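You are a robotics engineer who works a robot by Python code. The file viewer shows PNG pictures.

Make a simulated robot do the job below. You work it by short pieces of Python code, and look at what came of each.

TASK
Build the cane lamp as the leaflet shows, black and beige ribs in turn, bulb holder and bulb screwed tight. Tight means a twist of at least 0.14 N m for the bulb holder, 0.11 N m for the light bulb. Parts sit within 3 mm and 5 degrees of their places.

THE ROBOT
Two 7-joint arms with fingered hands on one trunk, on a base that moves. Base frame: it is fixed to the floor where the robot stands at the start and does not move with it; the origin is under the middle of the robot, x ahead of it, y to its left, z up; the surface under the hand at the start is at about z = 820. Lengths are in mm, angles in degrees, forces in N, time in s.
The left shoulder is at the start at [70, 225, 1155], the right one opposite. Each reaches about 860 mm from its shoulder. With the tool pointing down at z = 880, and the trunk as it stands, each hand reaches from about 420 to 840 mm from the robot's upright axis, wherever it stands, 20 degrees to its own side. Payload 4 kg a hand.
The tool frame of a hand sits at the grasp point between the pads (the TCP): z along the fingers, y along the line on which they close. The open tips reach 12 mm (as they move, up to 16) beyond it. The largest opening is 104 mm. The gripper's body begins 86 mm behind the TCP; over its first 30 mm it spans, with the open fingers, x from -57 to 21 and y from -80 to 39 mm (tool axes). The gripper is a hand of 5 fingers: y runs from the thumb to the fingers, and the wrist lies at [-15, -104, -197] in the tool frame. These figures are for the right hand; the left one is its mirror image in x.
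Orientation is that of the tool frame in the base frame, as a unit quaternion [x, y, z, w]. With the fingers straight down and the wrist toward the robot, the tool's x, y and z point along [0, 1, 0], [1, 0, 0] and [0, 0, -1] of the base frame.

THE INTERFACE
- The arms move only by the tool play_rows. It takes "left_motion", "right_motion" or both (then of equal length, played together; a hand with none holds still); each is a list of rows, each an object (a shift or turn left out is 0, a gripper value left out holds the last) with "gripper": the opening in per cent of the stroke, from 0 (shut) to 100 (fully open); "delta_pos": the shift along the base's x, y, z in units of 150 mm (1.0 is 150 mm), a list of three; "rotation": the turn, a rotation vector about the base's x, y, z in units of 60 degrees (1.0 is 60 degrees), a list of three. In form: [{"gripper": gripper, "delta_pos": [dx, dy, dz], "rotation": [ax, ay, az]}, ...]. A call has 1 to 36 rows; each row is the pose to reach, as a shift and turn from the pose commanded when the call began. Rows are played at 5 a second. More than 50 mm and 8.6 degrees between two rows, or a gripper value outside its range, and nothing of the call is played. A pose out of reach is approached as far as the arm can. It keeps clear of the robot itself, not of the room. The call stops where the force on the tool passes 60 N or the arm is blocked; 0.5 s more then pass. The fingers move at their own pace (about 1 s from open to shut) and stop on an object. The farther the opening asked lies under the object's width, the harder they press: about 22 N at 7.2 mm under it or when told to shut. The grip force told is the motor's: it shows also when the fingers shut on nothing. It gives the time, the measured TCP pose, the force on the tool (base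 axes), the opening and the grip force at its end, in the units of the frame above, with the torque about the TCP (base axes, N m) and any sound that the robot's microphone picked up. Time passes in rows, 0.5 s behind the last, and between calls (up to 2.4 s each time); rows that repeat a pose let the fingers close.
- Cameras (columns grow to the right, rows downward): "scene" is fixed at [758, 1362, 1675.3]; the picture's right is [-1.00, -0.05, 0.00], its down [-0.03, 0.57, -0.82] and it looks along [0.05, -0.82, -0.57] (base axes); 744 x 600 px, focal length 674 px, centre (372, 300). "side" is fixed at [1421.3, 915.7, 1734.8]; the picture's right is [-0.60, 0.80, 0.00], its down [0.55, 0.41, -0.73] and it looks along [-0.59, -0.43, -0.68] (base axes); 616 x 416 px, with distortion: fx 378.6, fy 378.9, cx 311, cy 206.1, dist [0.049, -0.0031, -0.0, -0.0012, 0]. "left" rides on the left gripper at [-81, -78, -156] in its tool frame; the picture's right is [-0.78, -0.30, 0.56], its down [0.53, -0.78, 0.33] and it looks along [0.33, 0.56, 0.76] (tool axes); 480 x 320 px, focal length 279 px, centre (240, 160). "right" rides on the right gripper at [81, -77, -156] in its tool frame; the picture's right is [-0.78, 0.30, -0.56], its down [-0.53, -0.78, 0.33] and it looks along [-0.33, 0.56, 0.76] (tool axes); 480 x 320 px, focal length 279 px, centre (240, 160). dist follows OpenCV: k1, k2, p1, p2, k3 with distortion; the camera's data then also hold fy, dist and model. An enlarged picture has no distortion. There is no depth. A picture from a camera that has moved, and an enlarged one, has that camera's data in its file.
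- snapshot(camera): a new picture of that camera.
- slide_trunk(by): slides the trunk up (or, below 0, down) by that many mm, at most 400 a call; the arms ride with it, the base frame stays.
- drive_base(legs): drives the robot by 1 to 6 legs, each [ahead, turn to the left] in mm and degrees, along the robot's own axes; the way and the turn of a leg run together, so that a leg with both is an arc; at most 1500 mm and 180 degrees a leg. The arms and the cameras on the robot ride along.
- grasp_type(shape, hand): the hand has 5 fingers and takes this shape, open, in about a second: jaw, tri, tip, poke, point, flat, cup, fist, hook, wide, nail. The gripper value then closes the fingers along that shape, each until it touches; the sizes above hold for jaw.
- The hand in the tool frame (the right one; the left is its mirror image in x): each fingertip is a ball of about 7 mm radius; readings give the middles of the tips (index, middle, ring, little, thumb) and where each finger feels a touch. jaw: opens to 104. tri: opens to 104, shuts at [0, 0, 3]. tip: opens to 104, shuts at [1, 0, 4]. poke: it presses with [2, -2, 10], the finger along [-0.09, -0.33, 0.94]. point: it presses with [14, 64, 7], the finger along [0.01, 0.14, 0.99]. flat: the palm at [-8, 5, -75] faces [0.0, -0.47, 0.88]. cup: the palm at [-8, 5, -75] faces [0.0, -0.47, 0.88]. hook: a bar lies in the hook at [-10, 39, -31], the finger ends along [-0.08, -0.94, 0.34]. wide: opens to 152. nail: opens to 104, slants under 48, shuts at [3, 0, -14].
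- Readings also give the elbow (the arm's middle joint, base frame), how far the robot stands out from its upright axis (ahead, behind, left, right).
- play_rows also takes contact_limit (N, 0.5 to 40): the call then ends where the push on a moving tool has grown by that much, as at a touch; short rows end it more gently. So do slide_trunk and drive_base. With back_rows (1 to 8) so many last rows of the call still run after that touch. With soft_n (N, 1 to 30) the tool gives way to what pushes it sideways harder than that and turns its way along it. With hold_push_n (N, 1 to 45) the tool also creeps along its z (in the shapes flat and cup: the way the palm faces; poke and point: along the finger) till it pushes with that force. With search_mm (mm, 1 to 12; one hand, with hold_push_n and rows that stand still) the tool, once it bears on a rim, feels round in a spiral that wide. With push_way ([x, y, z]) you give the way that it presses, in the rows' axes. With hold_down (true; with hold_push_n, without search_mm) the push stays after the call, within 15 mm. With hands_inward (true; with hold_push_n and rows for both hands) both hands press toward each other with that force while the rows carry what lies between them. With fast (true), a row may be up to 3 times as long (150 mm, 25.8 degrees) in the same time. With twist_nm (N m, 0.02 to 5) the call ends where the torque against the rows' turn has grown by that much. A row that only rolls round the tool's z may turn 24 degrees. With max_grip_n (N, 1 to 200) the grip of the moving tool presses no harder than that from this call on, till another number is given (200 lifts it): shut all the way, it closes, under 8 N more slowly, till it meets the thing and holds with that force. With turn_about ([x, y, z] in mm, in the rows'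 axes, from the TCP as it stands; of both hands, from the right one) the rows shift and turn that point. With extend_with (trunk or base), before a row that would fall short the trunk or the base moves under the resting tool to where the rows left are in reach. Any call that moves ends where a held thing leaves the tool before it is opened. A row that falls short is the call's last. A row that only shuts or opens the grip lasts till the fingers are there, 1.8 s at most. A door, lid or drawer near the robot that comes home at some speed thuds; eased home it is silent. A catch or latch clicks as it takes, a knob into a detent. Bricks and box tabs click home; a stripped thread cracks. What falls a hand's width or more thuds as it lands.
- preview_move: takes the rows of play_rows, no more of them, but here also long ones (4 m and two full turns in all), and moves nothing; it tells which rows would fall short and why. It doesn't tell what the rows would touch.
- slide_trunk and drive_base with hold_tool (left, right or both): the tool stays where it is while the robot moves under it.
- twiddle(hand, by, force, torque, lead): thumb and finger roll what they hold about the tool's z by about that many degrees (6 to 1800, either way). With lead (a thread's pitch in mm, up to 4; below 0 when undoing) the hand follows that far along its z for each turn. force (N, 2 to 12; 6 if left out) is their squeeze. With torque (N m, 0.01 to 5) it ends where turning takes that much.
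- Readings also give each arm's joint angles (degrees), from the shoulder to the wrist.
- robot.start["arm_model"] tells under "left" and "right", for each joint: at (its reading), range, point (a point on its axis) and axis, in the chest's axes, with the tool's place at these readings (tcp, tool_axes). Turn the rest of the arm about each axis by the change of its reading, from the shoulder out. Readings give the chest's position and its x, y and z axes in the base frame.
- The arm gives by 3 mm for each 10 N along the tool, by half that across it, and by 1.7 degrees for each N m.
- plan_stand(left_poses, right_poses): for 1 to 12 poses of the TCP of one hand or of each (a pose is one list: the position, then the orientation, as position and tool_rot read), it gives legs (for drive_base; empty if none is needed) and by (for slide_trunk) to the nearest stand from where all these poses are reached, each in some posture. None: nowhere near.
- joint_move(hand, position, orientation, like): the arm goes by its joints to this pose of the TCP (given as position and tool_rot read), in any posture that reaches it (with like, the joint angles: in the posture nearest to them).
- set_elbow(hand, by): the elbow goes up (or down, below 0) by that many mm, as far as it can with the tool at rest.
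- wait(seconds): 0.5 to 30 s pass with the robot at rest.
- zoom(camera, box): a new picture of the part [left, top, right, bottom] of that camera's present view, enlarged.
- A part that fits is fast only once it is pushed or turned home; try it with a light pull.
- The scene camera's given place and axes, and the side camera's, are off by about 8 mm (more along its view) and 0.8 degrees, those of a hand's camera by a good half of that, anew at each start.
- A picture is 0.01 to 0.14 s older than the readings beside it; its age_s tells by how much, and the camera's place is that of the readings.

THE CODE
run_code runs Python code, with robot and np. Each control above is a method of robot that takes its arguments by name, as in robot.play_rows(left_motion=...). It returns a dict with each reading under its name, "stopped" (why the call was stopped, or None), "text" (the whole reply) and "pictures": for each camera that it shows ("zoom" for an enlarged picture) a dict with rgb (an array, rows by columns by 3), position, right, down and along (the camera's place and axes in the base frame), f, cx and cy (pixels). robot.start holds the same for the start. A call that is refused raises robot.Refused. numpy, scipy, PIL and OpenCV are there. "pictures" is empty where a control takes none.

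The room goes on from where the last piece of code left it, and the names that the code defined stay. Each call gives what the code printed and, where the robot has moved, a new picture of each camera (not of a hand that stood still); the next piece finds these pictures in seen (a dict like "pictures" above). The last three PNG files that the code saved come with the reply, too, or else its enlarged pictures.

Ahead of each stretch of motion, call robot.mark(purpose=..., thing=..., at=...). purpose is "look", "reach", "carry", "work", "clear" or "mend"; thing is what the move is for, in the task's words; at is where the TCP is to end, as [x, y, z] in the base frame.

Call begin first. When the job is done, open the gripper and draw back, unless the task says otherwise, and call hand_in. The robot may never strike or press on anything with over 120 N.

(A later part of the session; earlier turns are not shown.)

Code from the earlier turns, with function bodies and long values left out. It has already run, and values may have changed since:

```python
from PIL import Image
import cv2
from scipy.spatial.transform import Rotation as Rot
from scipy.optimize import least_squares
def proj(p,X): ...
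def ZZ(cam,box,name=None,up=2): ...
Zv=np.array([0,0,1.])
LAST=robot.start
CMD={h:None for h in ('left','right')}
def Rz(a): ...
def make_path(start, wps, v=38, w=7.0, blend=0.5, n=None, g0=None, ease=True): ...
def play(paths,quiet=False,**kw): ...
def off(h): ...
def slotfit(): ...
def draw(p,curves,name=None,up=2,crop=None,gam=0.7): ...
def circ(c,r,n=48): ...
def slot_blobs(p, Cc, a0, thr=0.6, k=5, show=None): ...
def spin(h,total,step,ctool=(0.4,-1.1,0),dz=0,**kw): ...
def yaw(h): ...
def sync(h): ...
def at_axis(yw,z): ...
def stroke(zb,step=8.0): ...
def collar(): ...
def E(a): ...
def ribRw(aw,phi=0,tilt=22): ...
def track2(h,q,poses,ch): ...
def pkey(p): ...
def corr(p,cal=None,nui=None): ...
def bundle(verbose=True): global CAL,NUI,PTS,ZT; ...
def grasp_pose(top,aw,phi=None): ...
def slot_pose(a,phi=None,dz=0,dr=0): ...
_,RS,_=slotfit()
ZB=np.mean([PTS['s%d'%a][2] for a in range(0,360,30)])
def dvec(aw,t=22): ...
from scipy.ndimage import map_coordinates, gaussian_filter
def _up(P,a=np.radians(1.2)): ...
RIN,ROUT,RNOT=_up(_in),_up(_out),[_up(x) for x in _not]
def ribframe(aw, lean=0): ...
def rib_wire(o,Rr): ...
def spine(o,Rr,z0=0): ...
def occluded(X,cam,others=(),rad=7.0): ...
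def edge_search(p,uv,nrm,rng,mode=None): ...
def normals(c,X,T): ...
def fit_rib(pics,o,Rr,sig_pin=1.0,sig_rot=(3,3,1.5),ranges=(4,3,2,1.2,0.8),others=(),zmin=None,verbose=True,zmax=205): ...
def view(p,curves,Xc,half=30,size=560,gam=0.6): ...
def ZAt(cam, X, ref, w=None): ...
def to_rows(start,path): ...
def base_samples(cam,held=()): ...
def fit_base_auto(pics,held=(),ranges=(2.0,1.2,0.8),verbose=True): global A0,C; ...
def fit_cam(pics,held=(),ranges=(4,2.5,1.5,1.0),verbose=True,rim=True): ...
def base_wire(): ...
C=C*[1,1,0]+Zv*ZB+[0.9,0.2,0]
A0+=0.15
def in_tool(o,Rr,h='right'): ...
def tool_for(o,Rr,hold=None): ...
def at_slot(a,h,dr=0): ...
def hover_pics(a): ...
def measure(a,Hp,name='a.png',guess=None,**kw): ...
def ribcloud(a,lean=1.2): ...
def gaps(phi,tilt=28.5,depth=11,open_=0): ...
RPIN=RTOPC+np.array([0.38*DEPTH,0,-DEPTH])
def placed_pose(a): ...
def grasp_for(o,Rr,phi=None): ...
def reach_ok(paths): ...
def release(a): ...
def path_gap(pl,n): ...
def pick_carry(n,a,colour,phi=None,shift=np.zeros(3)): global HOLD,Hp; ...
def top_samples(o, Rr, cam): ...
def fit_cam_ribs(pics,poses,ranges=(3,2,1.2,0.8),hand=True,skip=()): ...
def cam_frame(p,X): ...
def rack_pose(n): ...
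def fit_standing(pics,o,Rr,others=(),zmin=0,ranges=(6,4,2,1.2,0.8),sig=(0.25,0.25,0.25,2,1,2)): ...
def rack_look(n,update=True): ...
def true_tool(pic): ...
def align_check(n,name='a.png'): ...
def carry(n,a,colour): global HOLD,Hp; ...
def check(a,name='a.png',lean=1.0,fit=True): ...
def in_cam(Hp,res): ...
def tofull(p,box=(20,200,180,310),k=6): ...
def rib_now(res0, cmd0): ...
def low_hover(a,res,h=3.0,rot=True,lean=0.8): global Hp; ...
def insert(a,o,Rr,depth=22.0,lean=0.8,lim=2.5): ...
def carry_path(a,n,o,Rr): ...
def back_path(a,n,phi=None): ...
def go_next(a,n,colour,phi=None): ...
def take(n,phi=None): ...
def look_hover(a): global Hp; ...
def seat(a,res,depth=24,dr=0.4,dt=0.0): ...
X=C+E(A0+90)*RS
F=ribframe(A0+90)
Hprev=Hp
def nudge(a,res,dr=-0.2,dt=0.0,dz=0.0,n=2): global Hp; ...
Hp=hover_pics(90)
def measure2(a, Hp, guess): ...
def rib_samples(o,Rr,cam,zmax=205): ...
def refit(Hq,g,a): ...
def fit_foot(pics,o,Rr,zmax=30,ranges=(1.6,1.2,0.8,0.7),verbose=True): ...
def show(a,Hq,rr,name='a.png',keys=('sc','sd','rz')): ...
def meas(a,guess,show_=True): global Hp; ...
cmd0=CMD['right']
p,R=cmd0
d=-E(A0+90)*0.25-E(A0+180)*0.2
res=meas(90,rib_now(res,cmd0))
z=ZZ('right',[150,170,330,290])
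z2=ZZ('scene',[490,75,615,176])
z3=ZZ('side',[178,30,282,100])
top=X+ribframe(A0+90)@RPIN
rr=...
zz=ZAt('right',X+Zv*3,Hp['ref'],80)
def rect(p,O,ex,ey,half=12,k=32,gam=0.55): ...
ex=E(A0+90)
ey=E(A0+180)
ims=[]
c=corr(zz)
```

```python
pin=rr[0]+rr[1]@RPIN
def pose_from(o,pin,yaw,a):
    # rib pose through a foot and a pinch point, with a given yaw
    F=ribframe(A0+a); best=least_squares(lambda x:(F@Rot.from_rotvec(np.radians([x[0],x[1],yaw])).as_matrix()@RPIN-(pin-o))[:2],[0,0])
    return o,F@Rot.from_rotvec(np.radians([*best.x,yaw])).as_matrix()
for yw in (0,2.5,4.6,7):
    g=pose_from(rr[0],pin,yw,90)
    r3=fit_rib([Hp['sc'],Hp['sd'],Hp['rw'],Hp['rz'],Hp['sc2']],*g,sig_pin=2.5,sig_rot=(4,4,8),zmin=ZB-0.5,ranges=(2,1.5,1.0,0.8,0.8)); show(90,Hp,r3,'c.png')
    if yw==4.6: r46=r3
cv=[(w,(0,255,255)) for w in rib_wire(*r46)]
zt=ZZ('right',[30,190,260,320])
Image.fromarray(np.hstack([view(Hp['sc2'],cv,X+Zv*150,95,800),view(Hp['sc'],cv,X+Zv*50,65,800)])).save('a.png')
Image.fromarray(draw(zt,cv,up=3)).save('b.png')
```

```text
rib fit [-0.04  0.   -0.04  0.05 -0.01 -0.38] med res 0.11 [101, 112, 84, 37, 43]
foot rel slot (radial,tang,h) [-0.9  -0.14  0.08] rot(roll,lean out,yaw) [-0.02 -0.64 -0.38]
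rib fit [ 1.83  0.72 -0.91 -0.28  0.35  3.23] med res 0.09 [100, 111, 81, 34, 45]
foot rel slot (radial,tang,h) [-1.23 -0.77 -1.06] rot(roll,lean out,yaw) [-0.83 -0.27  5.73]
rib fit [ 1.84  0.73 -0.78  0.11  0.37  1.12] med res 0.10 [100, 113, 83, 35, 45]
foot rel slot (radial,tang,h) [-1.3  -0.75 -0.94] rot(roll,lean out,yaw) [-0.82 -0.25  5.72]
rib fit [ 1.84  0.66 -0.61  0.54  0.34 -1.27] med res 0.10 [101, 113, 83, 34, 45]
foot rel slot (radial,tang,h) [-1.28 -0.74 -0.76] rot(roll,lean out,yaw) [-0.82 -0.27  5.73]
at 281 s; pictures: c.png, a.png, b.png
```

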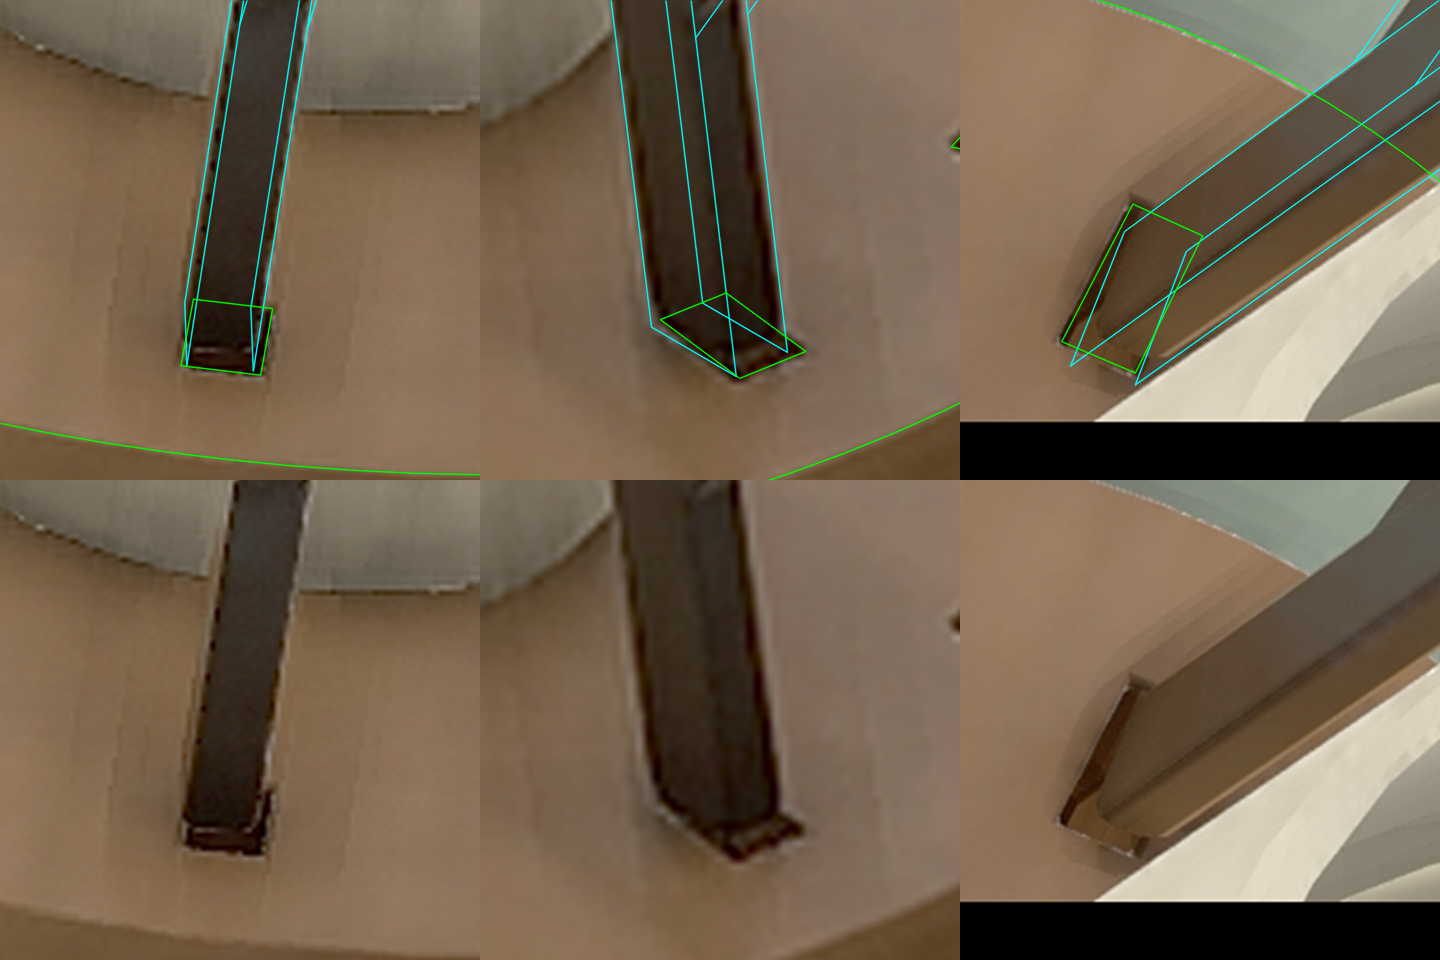

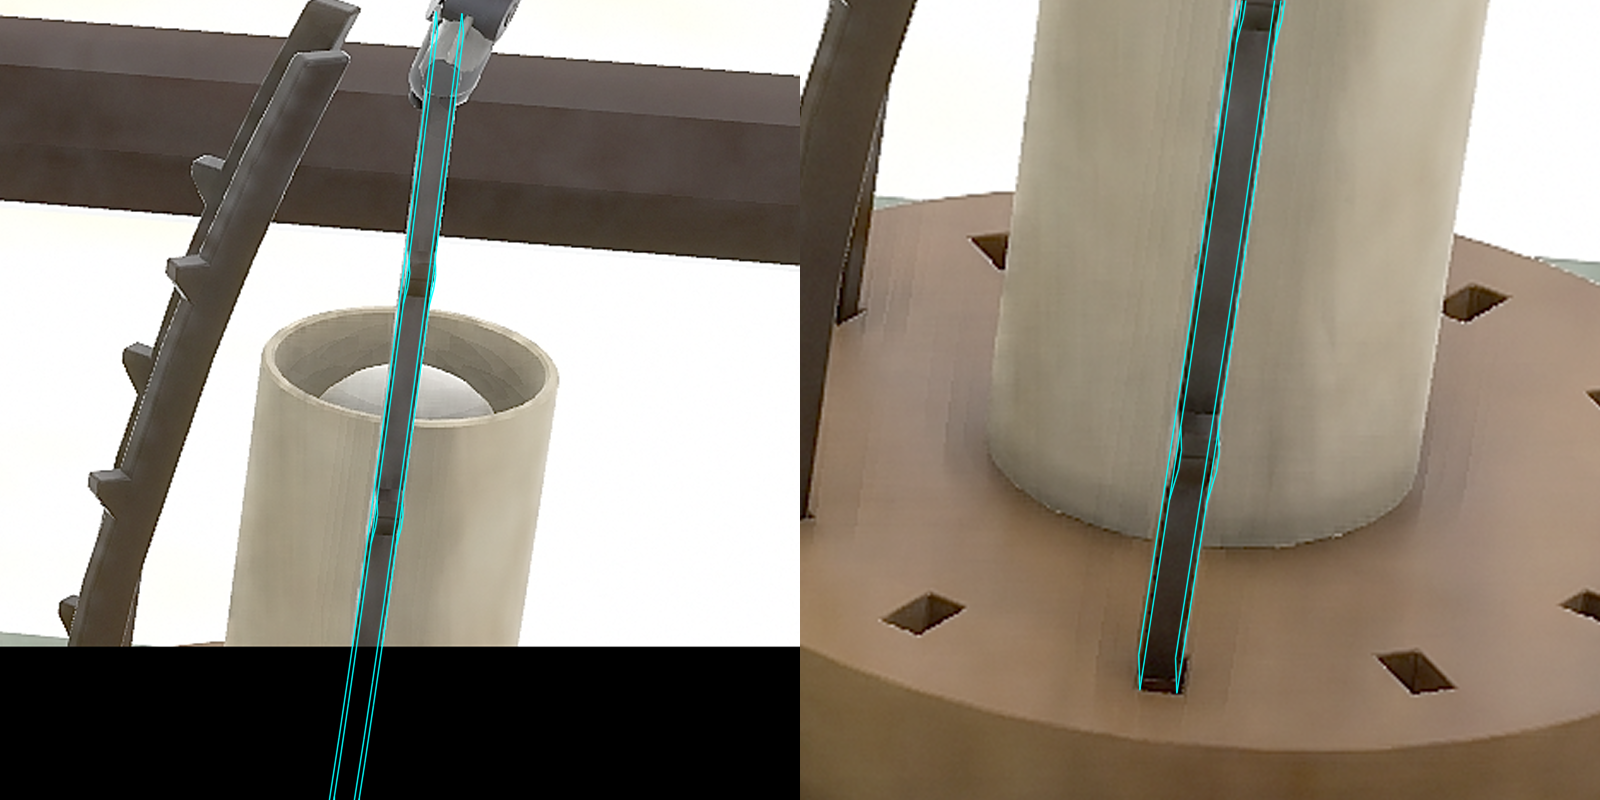

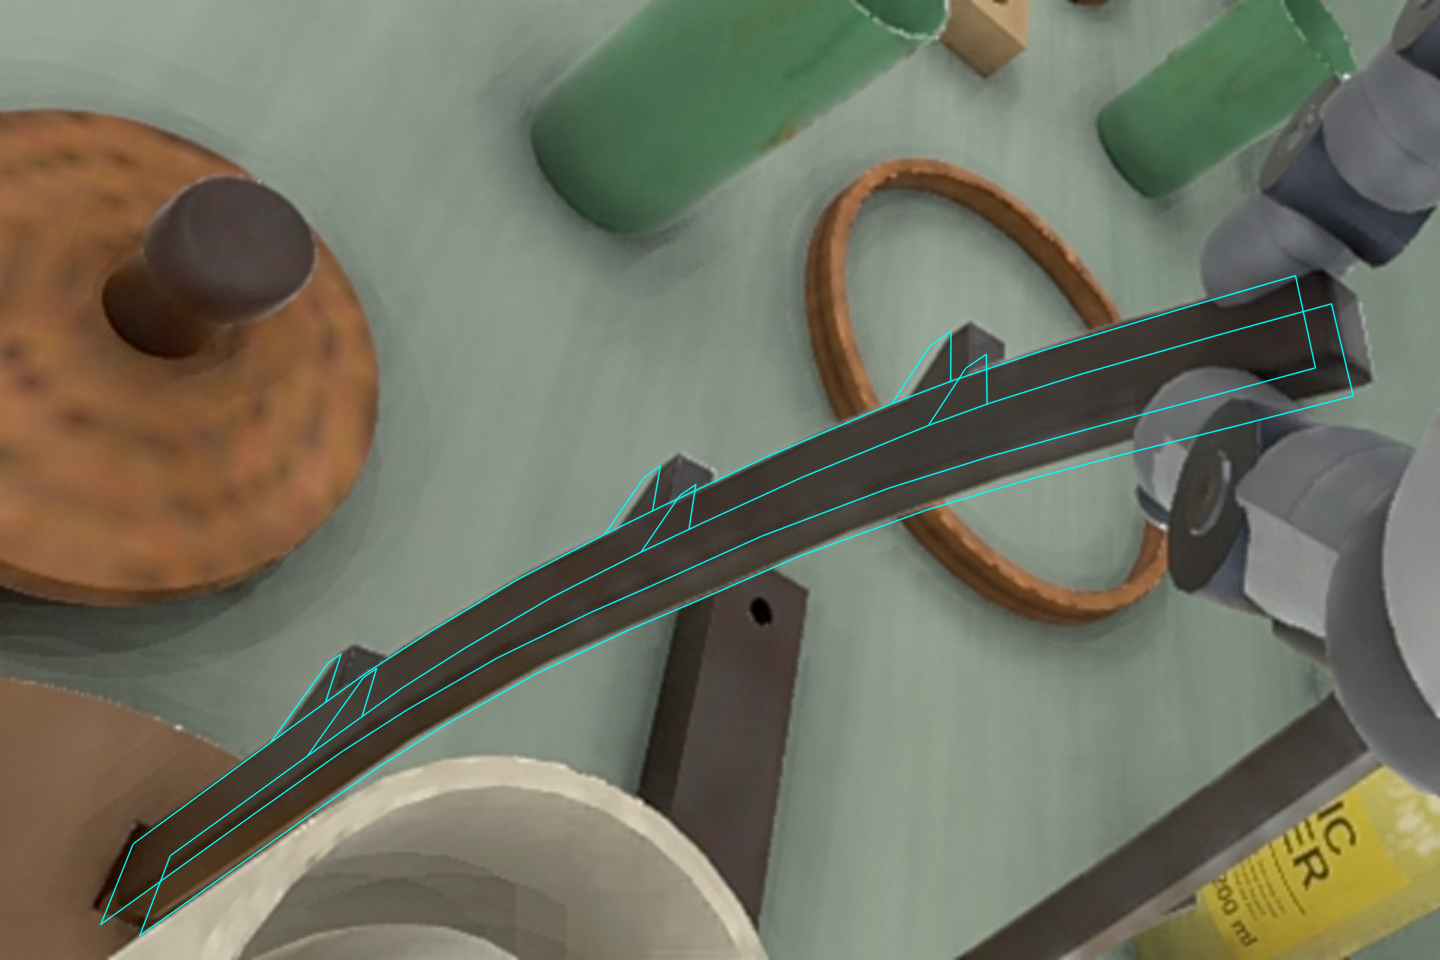

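```python
RA,RB,RR_=6.3,3.15,1.0
_zc=np.arange(0,229,1.); _xc=(np.interp(_zc,RIN[:,1],RIN[:,0])+np.interp(_zc,ROUT[:,1],ROUT[:,0]))/2; _xc[:50]=0; _xc=gaussian_filter(_xc,3,mode='nearest')
def rib_samples(o,Rr,cam,zmax=205):
    cl=Rr.T@(cam-o); P=[];T=[]
    for z in np.concatenate([np.arange(3.5,30,1.5),np.arange(30,zmax,4)]):
        x=np.interp(z,_zc,_xc); t=np.array([np.interp(z+2,_zc,_xc)-np.interp(z-2,_zc,_xc),0,4]); t/=np.linalg.norm(t); nx=np.array([t[2],0,-t[0]])
        c0=np.array([x,0,z]); m=np.cross(t,cl-c0); m/=np.linalg.norm(m)
        a_=RA if z<100 else RA-0.4*min(1,(z-100)/60)
        for s in (1,-1):
            mm=m*s; mx=mm@nx
            if mx>0.12 and any(n[0,1]-6<z<n[2,1]+14 for n in RNOT): continue
            P.append(c0+nx*np.sign(mx)*(a_-RR_)+np.array([0,np.sign(mm[1])*(RB-RR_),0])+RR_*mm); T.append(t)
    v=cl/np.linalg.norm(cl)
    # the foot's lower edges
    for ax,half,oth,k in ((1,RB,RA,10),(0,RA,RB,5)):
        s=np.sign(v[ax])
        if abs(v[ax])<0.2: continue
        m=np.array([abs(v[2]),-abs(v[ax])]); m/=np.linalg.norm(m)
        for u in np.linspace(-(oth-1.8),oth-1.8,k):
            p=np.zeros(3); p[ax]=s*(half-RR_+RR_*m[0]); p[1-ax]=u; p[2]=RR_+RR_*m[1]; t=np.zeros(3); t[1-ax]=1; P.append(p); T.append(t)
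    # the notches' slopes and tops
    if abs(v[1])>0.25:
        for n in RNOT:
            if n[2,1]>zmax: continue
            t=n[1]-n[0]; t=t/np.linalg.norm(t); nn=np.array([t[1],-t[0]]); vis=nn@(cl[[0,2]]-n[0])>0; y=np.sign(v[1])*(-1 if vis else 1)*(RB-0.3)
            for u in np.linspace(0.35,0.85,4): q=n[0]+(n[1]-n[0])*u; P.append(np.array([q[0],y,q[1]])); T.append(np.array([t[0],0,t[1]]))
            for u in (0.15,0.3,0.45): q=n[2]+(n[3]-n[2])*u; P.append(np.array([q[0],-np.sign(v[1])*(RB-0.3),q[1]])); T.append(np.array([1.,0,0]))
    return np.array(P),np.array(T)
rib_samples0=rib_samples
def rib_score(pics,o,Rr,others=(),zmin=None):
    tot=0
    for p in pics:
        c=corr(p); P,T=rib_samples(o,Rr,c['position']); X_=o+P@Rr.T; k=~occluded(X_,c['position'],others)
        if zmin is not None: k&=X_[:,2]>zmin
        if not k.any(): continue
        uv,n=normals(c,X_[k],T[k]@Rr.T); sc=c['f']/np.mean((X_[k]-c['position'])@c['along'])
        s,w=edge_search(p,uv,n,max(2,0.8*sc)); tot+=(w*np.exp(-0.5*(s/sc/0.3)**2)*np.where(P[k,2]<2,2,1)).sum()
    return tot
def multi_fit(pics,o,Rr,leans=(0,1.5,3),yaws=(-4,0,4),others=(),hs=(0,)):
    pin=o+Rr@RPIN; out=[]
    for dl in leans:
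        for yw in yaws:
            R2=Rr@Rot.from_rotvec(np.radians([-0.175*yw,dl,yw])).as_matrix()
            g=fit_rib(pics,pin-R2@RPIN,R2,sig_pin=2.5,sig_rot=(4,4,8),zmin=ZB+0.2,ranges=(4,2.5,1.5,1.0),others=others,verbose=False)
            out.append((rib_score(pics,*g,others,ZB+0.2),g))
    out.sort(key=lambda x:-x[0]); g0=out[0][1]; o2=[]
    for dz in (-2.5,0,2.5):
        for yw in (-2.5,0,2.5):
            R2=g0[1]@Rot.from_rotvec(np.radians([-0.175*yw,0,yw])).as_matrix()
            g=fit_rib(pics,g0[0]+Zv*dz,R2,sig_pin=2.5,sig_rot=(4,4,8),zmin=ZB+0.2,ranges=(1.8,1.2,0.8,0.7),others=others,verbose=False)
            o2.append((rib_score(pics,*g,others,ZB+0.2),g))
    o2.sort(key=lambda x:-x[0]); return o2
def report(a,o2,k=4):
    F=ribframe(A0+a); X=C+E(A0+a)*RS
    for s,g in o2[:k]: print('%.0f'%s,F.T@(g[0]-X),np.degrees(Rot.from_matrix(F.T@g[1]).as_rotvec()))
import time
t0=time.time(); pics=[Hp['sc'],Hp['sd'],Hp['rw'],zz,Hp['sc2']]
o2=multi_fit(pics,X+Zv*1.5,ribframe(A0+90,0.5),leans=(0,)); report(90,o2,9); print(time.time()-t0)
def show2(a,Hq,rr,name='a.png'):
    F=ribframe(A0+a); X=C+E(A0+a)*RS
    cv=[(w,(0,255,255)) for w in rib_wire(*rr)]+[(w,(0,255,0)) for w in base_wire()]
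    rows=[]
    im=rect(Hq['rz'],X,E(A0+a),E(A0+a+90),half=12,k=20); im=np.clip((im.astype(float)-40)*1.5,0,255).astype(np.uint8); im2=im.copy()
    cp=corr(Hq['rz'])['position']
    for W,col in cv:
        G=cp+(W-cp)*((ZB-cp[2])/(W[:,2]-cp[2]))[:,None]; q=(G-X)@F; uv=np.stack([240+q[:,0]*20,240-q[:,1]*20],1)
        cv2.polylines(im2,[np.int32(np.clip(uv,-5e4,5e4)*16)],False,col,1,cv2.LINE_AA,4)
    top=np.hstack([view(Hq[k],cv,X+Zv*8,18,480) for k in ('sc','sd')]+[im2,view(Hq['rw'],cv,X+Zv*30,40,480)])
    bot=np.hstack([view(Hq[k],[],X+Zv*8,18,480) for k in ('sc','sd')]+[im,view(Hq['sc2'],cv,X+Zv*150-E(A0+a)*20,80,480)])
    Image.fromarray(np.vstack([top,bot])).save(name)
Hp['rz']=zz; res=o2[0][1]; show2(90,Hp,res)
```

```text
398 [-1.36 -0.49  1.02] [-0.49 -0.48  3.4 ]
398 [-1.37 -0.49  1.04] [-0.49 -0.47  3.45]
398 [-1.36 -0.5   1.01] [-0.5  -0.47  3.43]
398 [-1.36 -0.49  1.02] [-0.48 -0.47  3.38]
398 [-1.36 -0.49  1.  ] [-0.49 -0.47  3.41]
397 [-1.36 -0.5   1.01] [-0.49 -0.47  3.41]
397 [-1.35 -0.5   1.01] [-0.49 -0.47  3.43]
396 [-1.36 -0.5   1.  ] [-0.5  -0.47  3.45]
396 [-1.36 -0.5   1.  ] [-0.5  -0.47  3.45]
4.008344411849976
at 281 s; pictures: a.png
```

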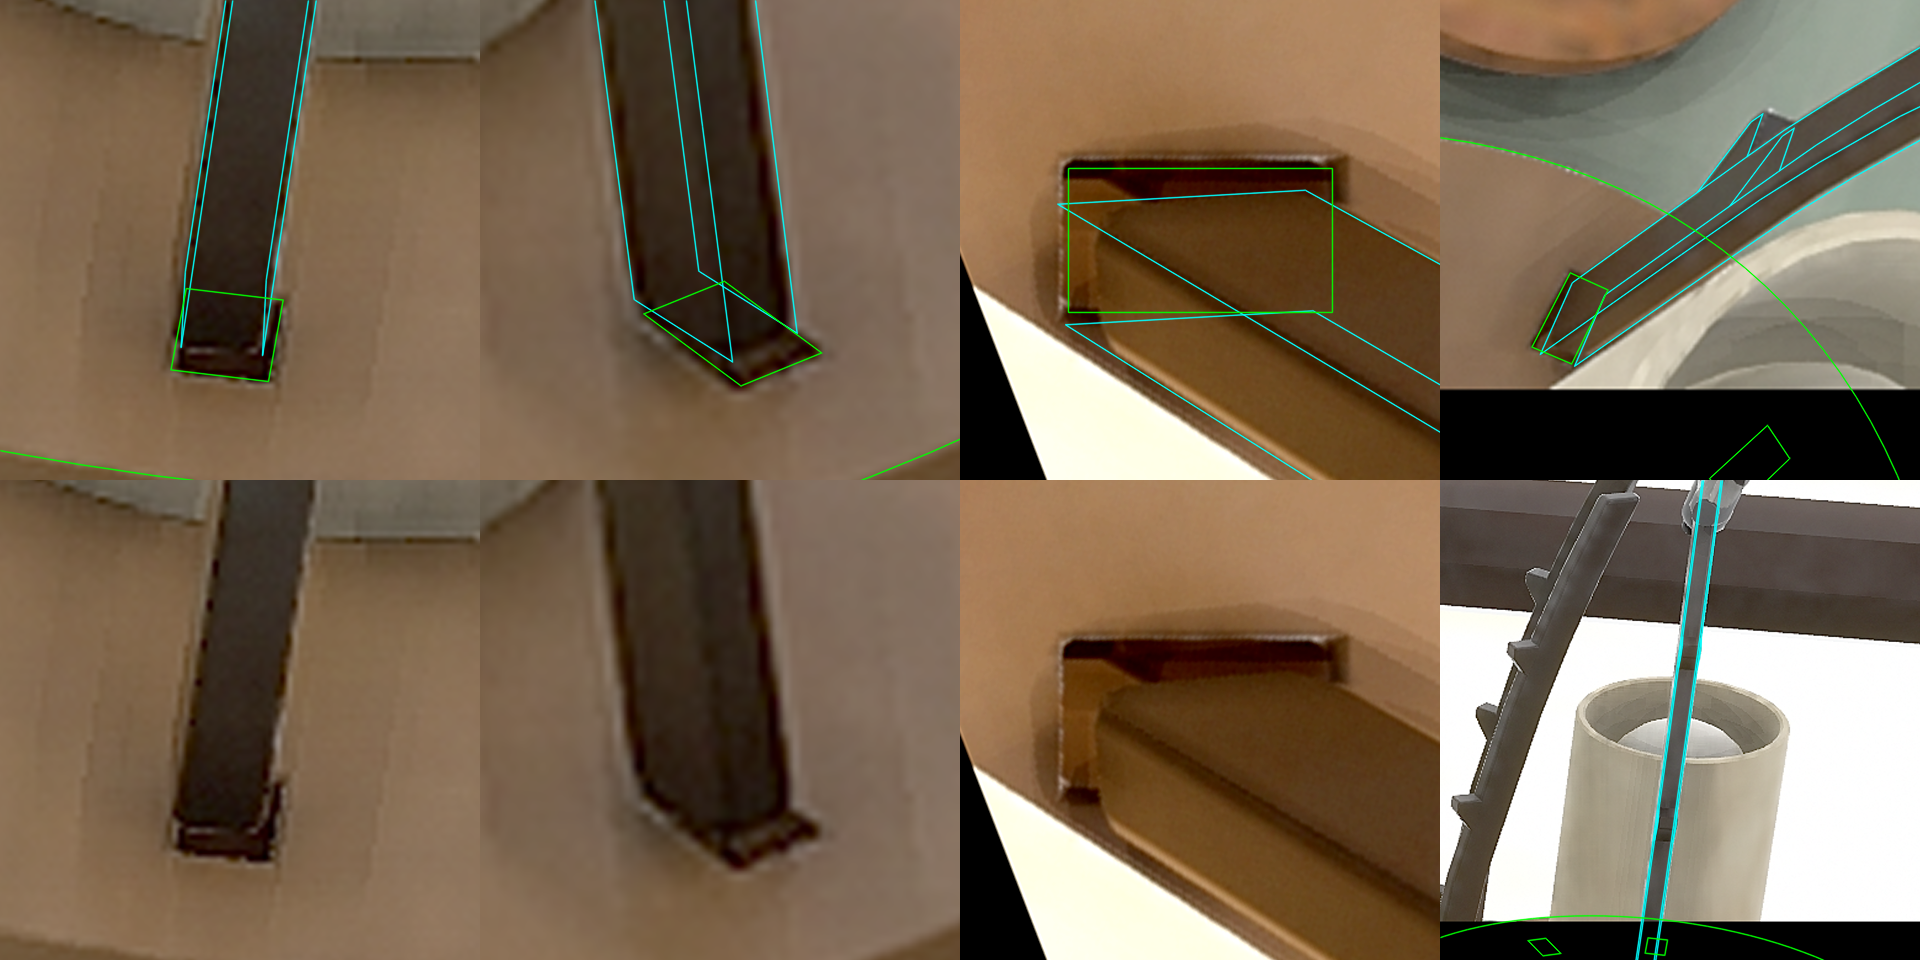

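```python
def hover_pics(a):
    X=C+E(A0+a)*RS; ref=ZZ('right',[0,0,480,320])
    return {'ref':ref,'rw':ZAt('right',X+Zv*15,ref,230),'rz':ZAt('right',X+Zv*5,ref,80),
        'sc':ZZ('scene',[470,140,595,241]),'sd':ZZ('side',[182,76,286,146]),'sc2':ZZ('scene',[470,90,595,191]),'sd2':ZZ('side',[178,50,282,120])}
def meas(a,guess,leans=(0,1.5,3),yaws=(-4,0,4)):
    global Hp
    Hp=hover_pics(a); o,Rr=guess
    fit_base_auto([Hp['sc'],Hp['sd']],[spine(o,Rr)]); fit_cam([Hp['rw'],Hp['rz']],[spine(o,Rr,6)])
    o2=multi_fit([Hp[k] for k in ('sc','sd','rw','rz','sc2')],o,Rr,leans,yaws); report(a,o2,3); show2(a,Hp,o2[0][1])
    return o2[0][1]
cmd0=CMD['right']; p,R=cmd0
hold=(R.T@(res[0]-Zv*3.0-p),R.T@res[1]@Rz(0.6))
t1=tool_for(X+Zv*2.6,ribframe(A0+90,0.8),hold); print(t1[0]-p)
robot.mark(purpose='mend',thing='black rib',at=[float(x) for x in t1[0]])
pl=make_path(cmd0,[t1],n=4); pl=[(q+Zv*dz,Rq,None) for (q,Rq,_),dz in zip(pl,(2.5,2.0,0.8,0))]
r=play({'right':pl})
res=meas(90,(X+Zv*2.6,ribframe(A0+90,0.8)))
```

```text
[-1.32  0.4   4.34]
t281.7 right [ 436.8 -211.7 1077. ] err [0.69 0.8  0.74] [-0.18  0.23 -0.2 ] F [-0.9, 0.1, 0.4] M [0.01, 0.04, 0.02] w 3.9 gf 5.6 q [  75   73 -119  107   19   28   26] elb [ 176 -534 1391]
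    right_touch: [[1.4, 4.9, 3.8], -, -, -, [0.8, -6.9, 3.7]]
    right joints allow a turn about the tool's z of: [30.0, -220.0]
base [ 428.67 -250.05  853.32] -12.493594192265643 moved [ 0.01 -0.02 -0.01] res 0.13 [136, 118]
cam [-0.22 -0.36 -0.4   0.22 -0.05  0.01] res 0.10 [24, 15]
446 [6.47 1.48 4.35] [ 0.85 -2.37 -1.  ]
445 [6.47 1.49 4.34] [ 0.86 -2.37 -1.04]
445 [6.46 1.49 4.34] [ 0.86 -2.37 -1.04]
at 282 s; pictures: scene, right, side, a.png
```

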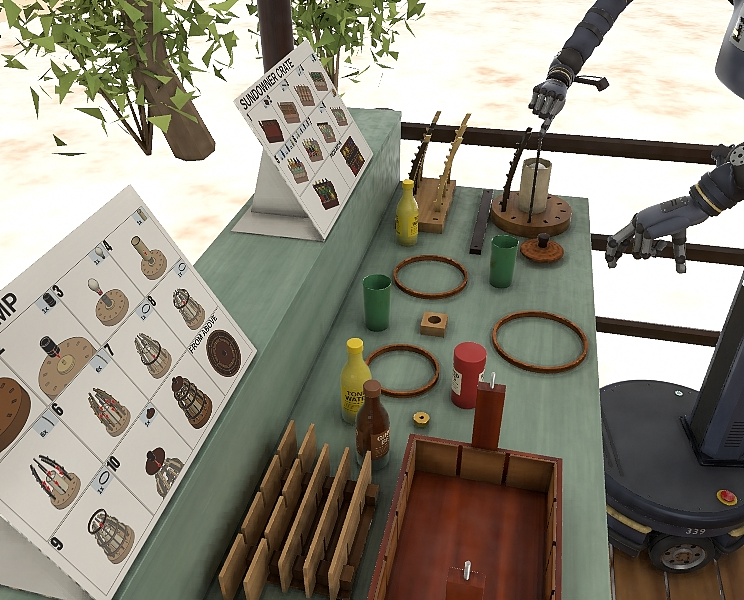

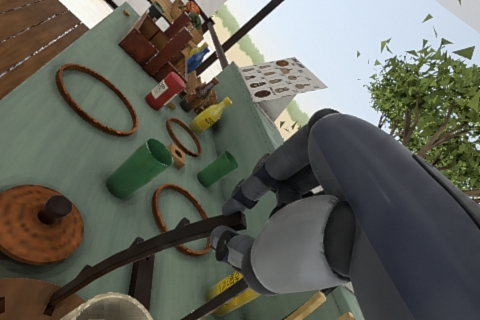

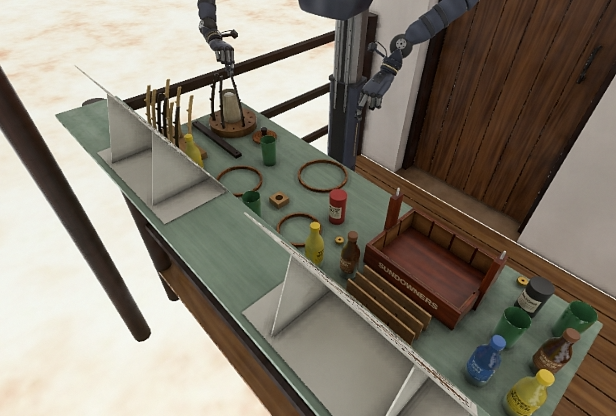

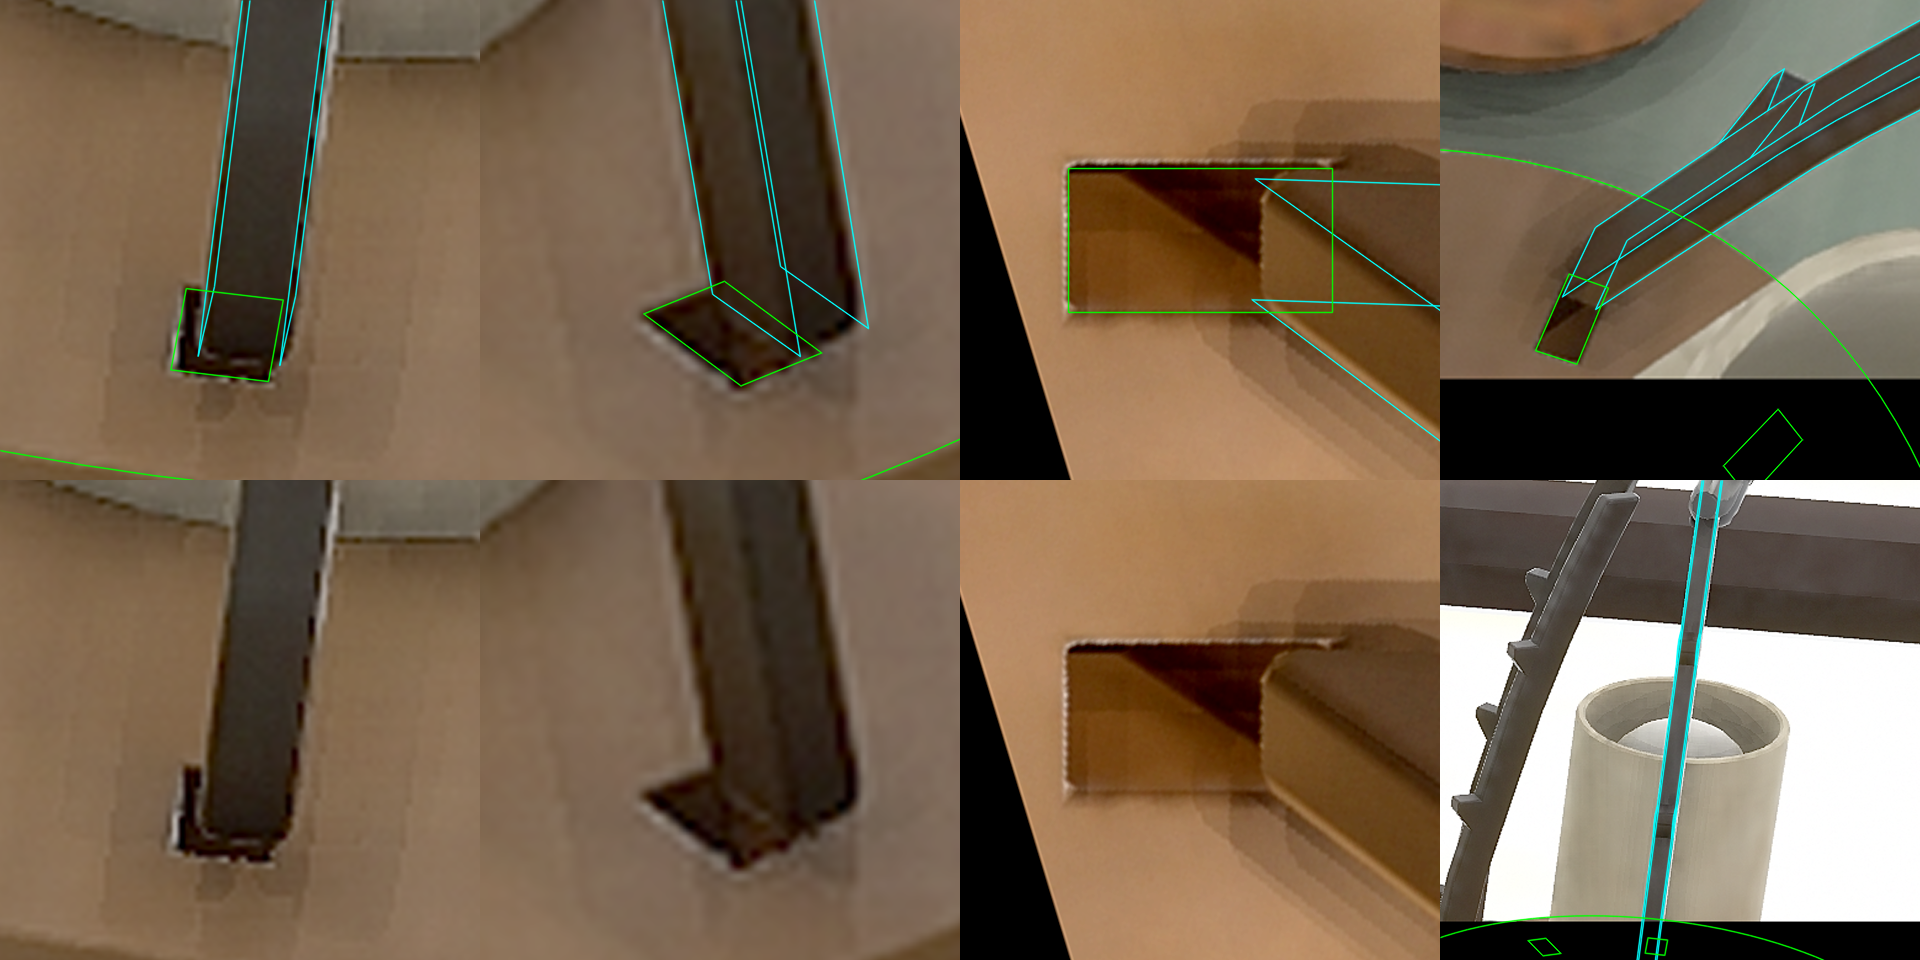

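```python
def centre(a,res,h=3.0,dr=0.2,dt=0.0,n=4):
    cmd0=CMD['right']; p,R=cmd0; X=C+E(A0+a)*(RS+dr)+E(A0+a+90)*dt+Zv*h
    r=play({'right':make_path(cmd0,[(p+X-res[0],R)],n=n)},quiet=True)
    return meas(a,rib_now(res,cmd0),leans=(0,),yaws=(0,))
res=centre(90,res,h=3.1,n=5)
```

```text
base [ 428.67 -250.04  853.32] -12.498651860652899 moved [ 0.    0.01 -0.01] res 0.13 [136, 122]
cam [-0.22 -0.32 -0.39  0.3  -0.34  0.02] res 0.12 [29, 17]
434 [-0.56  0.77  2.96] [ 1.07 -2.19 -0.87]
434 [-0.57  0.78  2.93] [ 1.09 -2.18 -0.93]
433 [-0.55  0.77  2.95] [ 1.09 -2.19 -0.96]
at 283 s; pictures: scene, right, side, a.png
```

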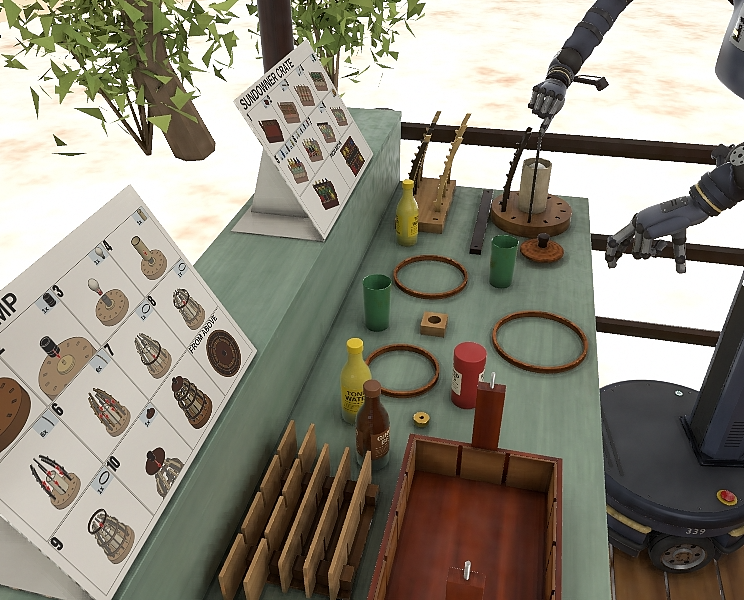

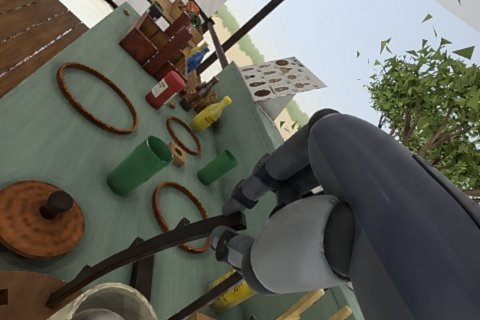

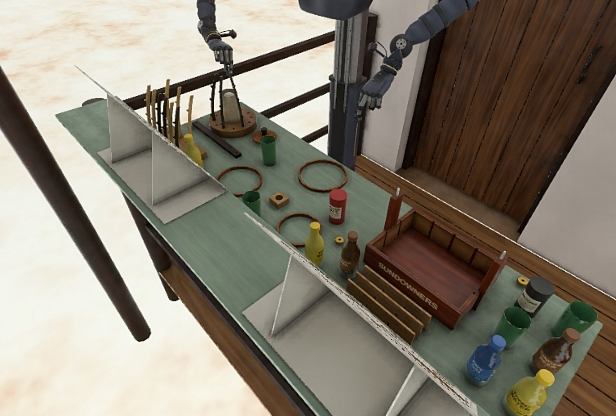

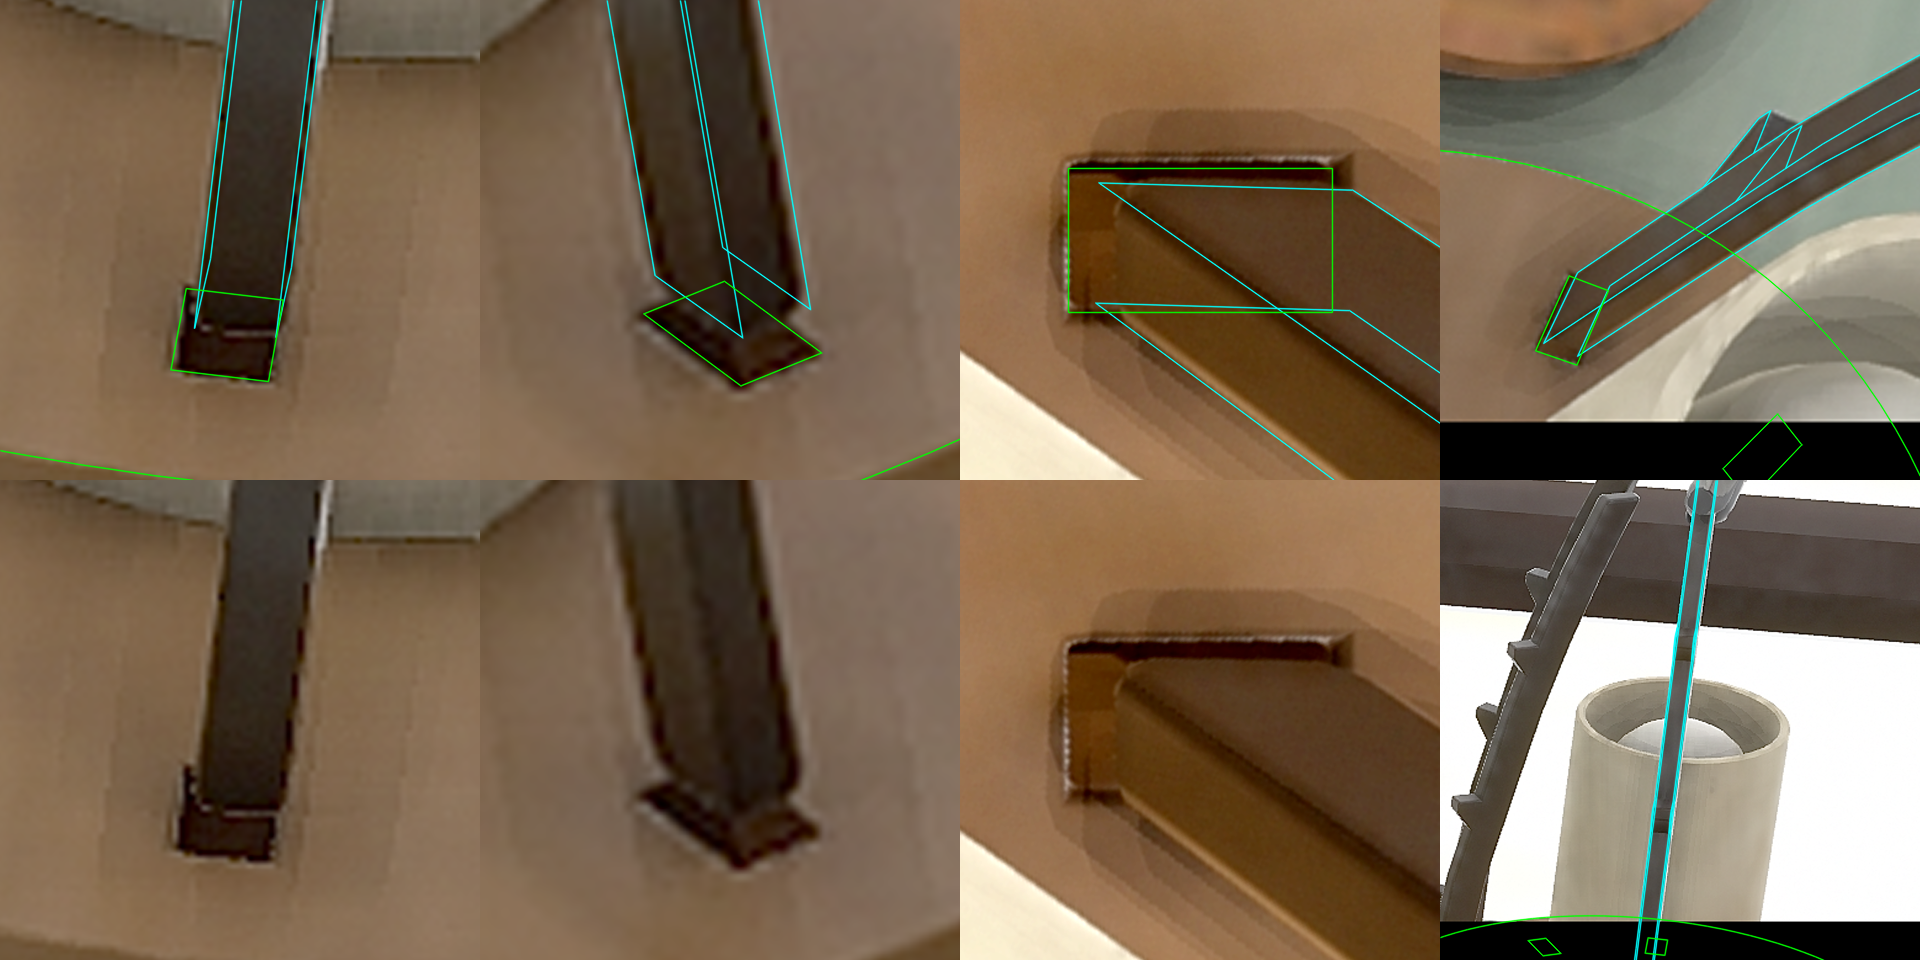

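```python
res=centre(90,res,h=2.3,dr=-0.15,dt=0.0,n=3)
```

```text
base [ 428.67 -250.03  853.32] -12.492194062148092 moved [-0.    0.01  0.01] res 0.13 [134, 123]
cam [-0.5  -0.24 -2.74  0.44 -0.09  0.02] res 0.08 [28, 16]
442 [-0.94  0.44  1.55] [ 1.07 -2.06 -1.02]
441 [-1.01  0.48  1.41] [ 1.07 -2.03 -0.94]
441 [-1.01  0.47  1.46] [ 1.08 -2.02 -0.97]
at 284 s; pictures: scene, side, a.png
```

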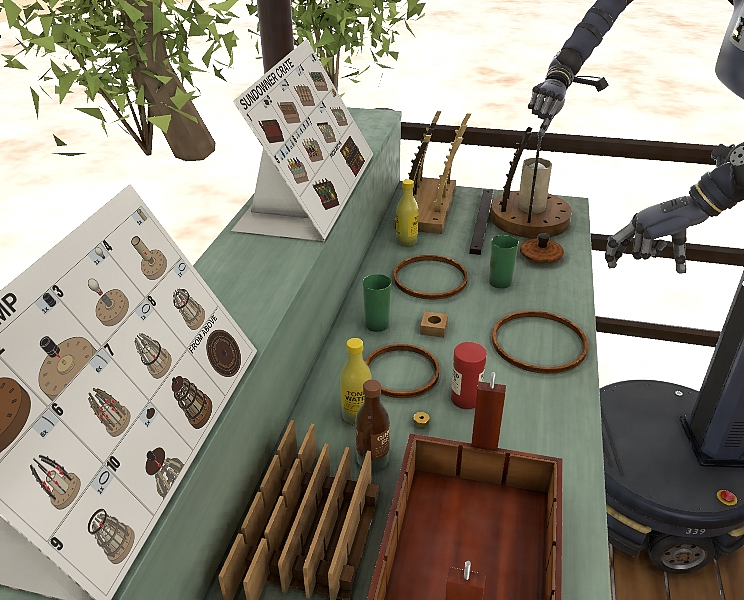

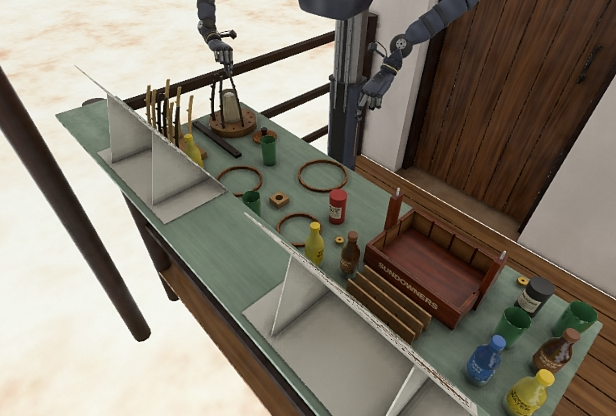

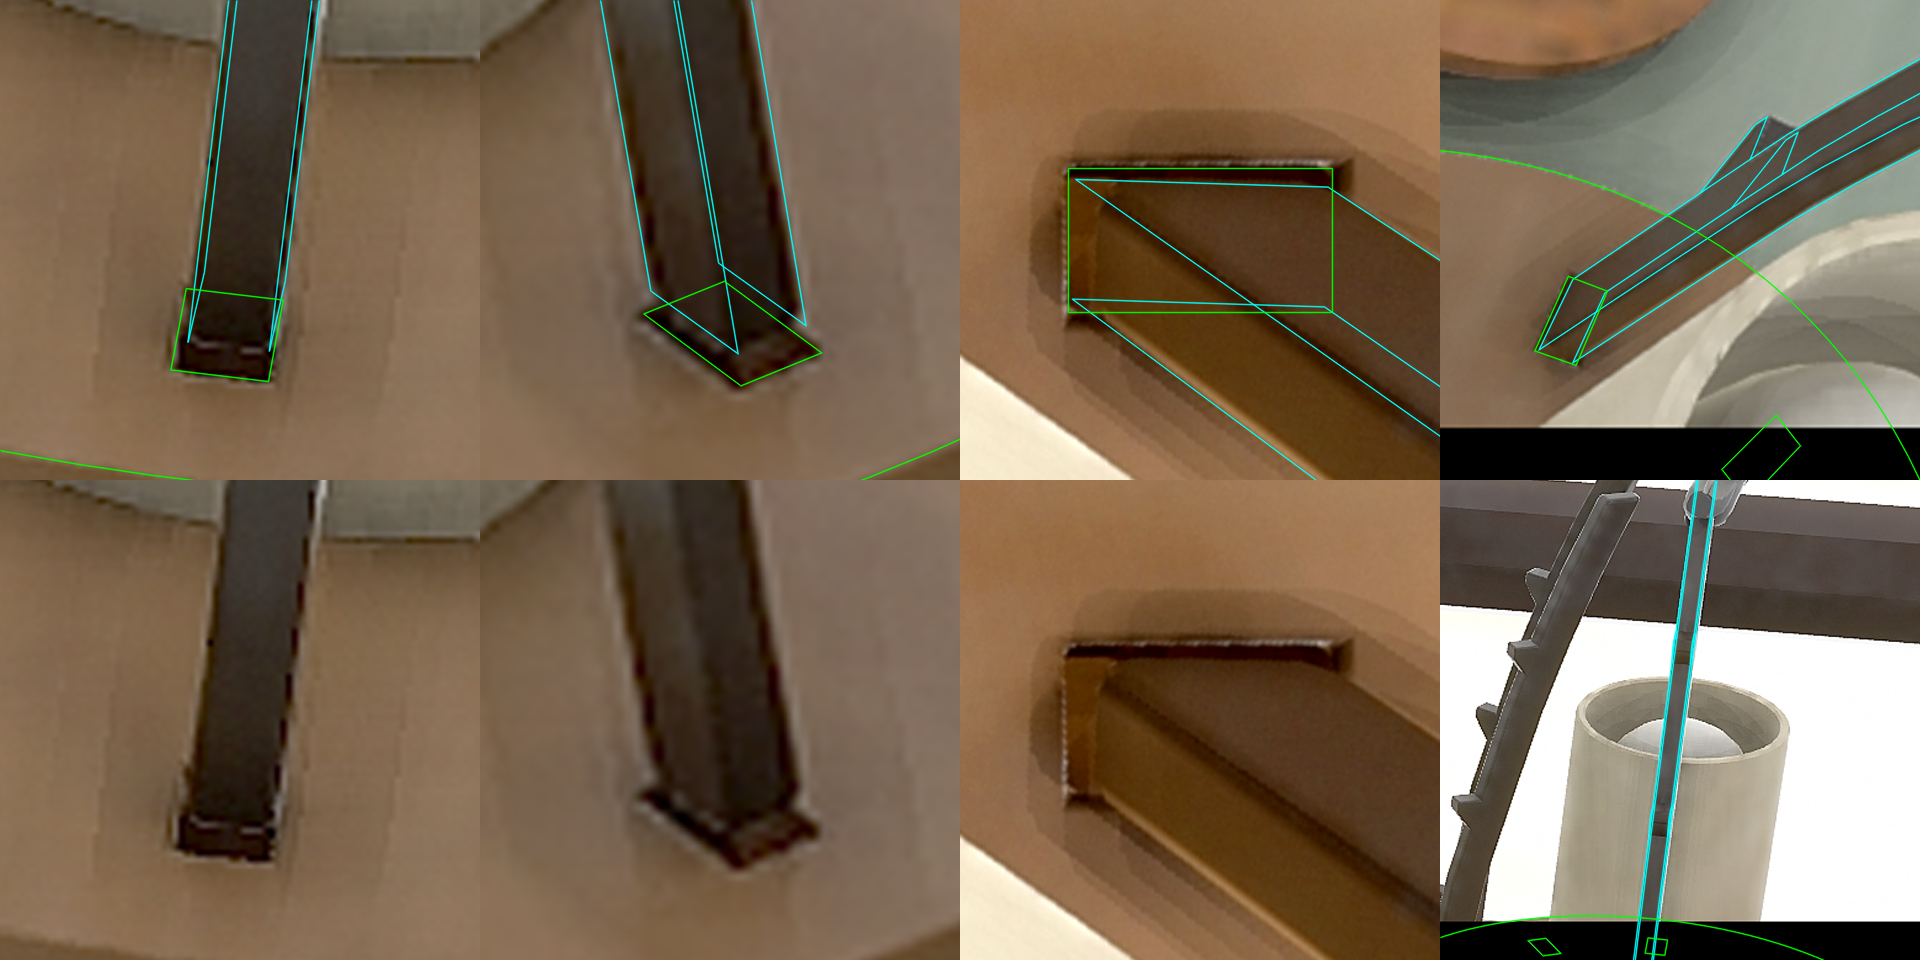

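```python
cmd0=CMD['right']; p,R=cmd0; d=E(A0+90)*1.0-E(A0+180)*0.5
robot.mark(purpose='carry',thing='black rib',at=[float(x) for x in p-Zv*21])
r=play({'right':[(p+d*0.7+Zv*0.4,R,None)]+[(p+d-Zv*z,R,None) for z in (-0.3,0.2,0.7,1.2,1.8,2.5,3.2)]})
res_b=res
res=meas(90,rib_now(res,cmd0),leans=(0,),yaws=(0,))
```

```text
t285.3 right [ 439.8 -217.6 1073.3] err [2.06 0.24 2.16] [-0.06  0.32 -0.15] F [-1.0, 0.1, -0.3] M [-0.02, -0.03, -0.02] w 3.9 gf 6.1 q [  74   73 -119  105   19   29   26] elb [ 178 -533 1388]
    right_touch: [[0.9, 4.8, 4.2], -, -, -, [0.7, -7.4, 4.2]]
    right joints allow a turn about the tool's z of: [30.0, -220.0]
base [ 428.66 -250.04  853.32] -12.496377933967779 moved [-0.01 -0.02 -0.  ] res 0.12 [132, 122]
cam [-0.32 -0.12 -0.26  0.55 -0.07  0.01] res 0.08 [22, 10]
384 [ 1.4  -0.39 -0.99] [ 0.93 -2.34 -0.55]
384 [ 1.38 -0.4  -0.9 ] [ 0.92 -2.33 -0.47]
384 [ 1.4  -0.39 -0.92] [ 0.93 -2.34 -0.56]
at 285 s; pictures: scene, side, a.png
```

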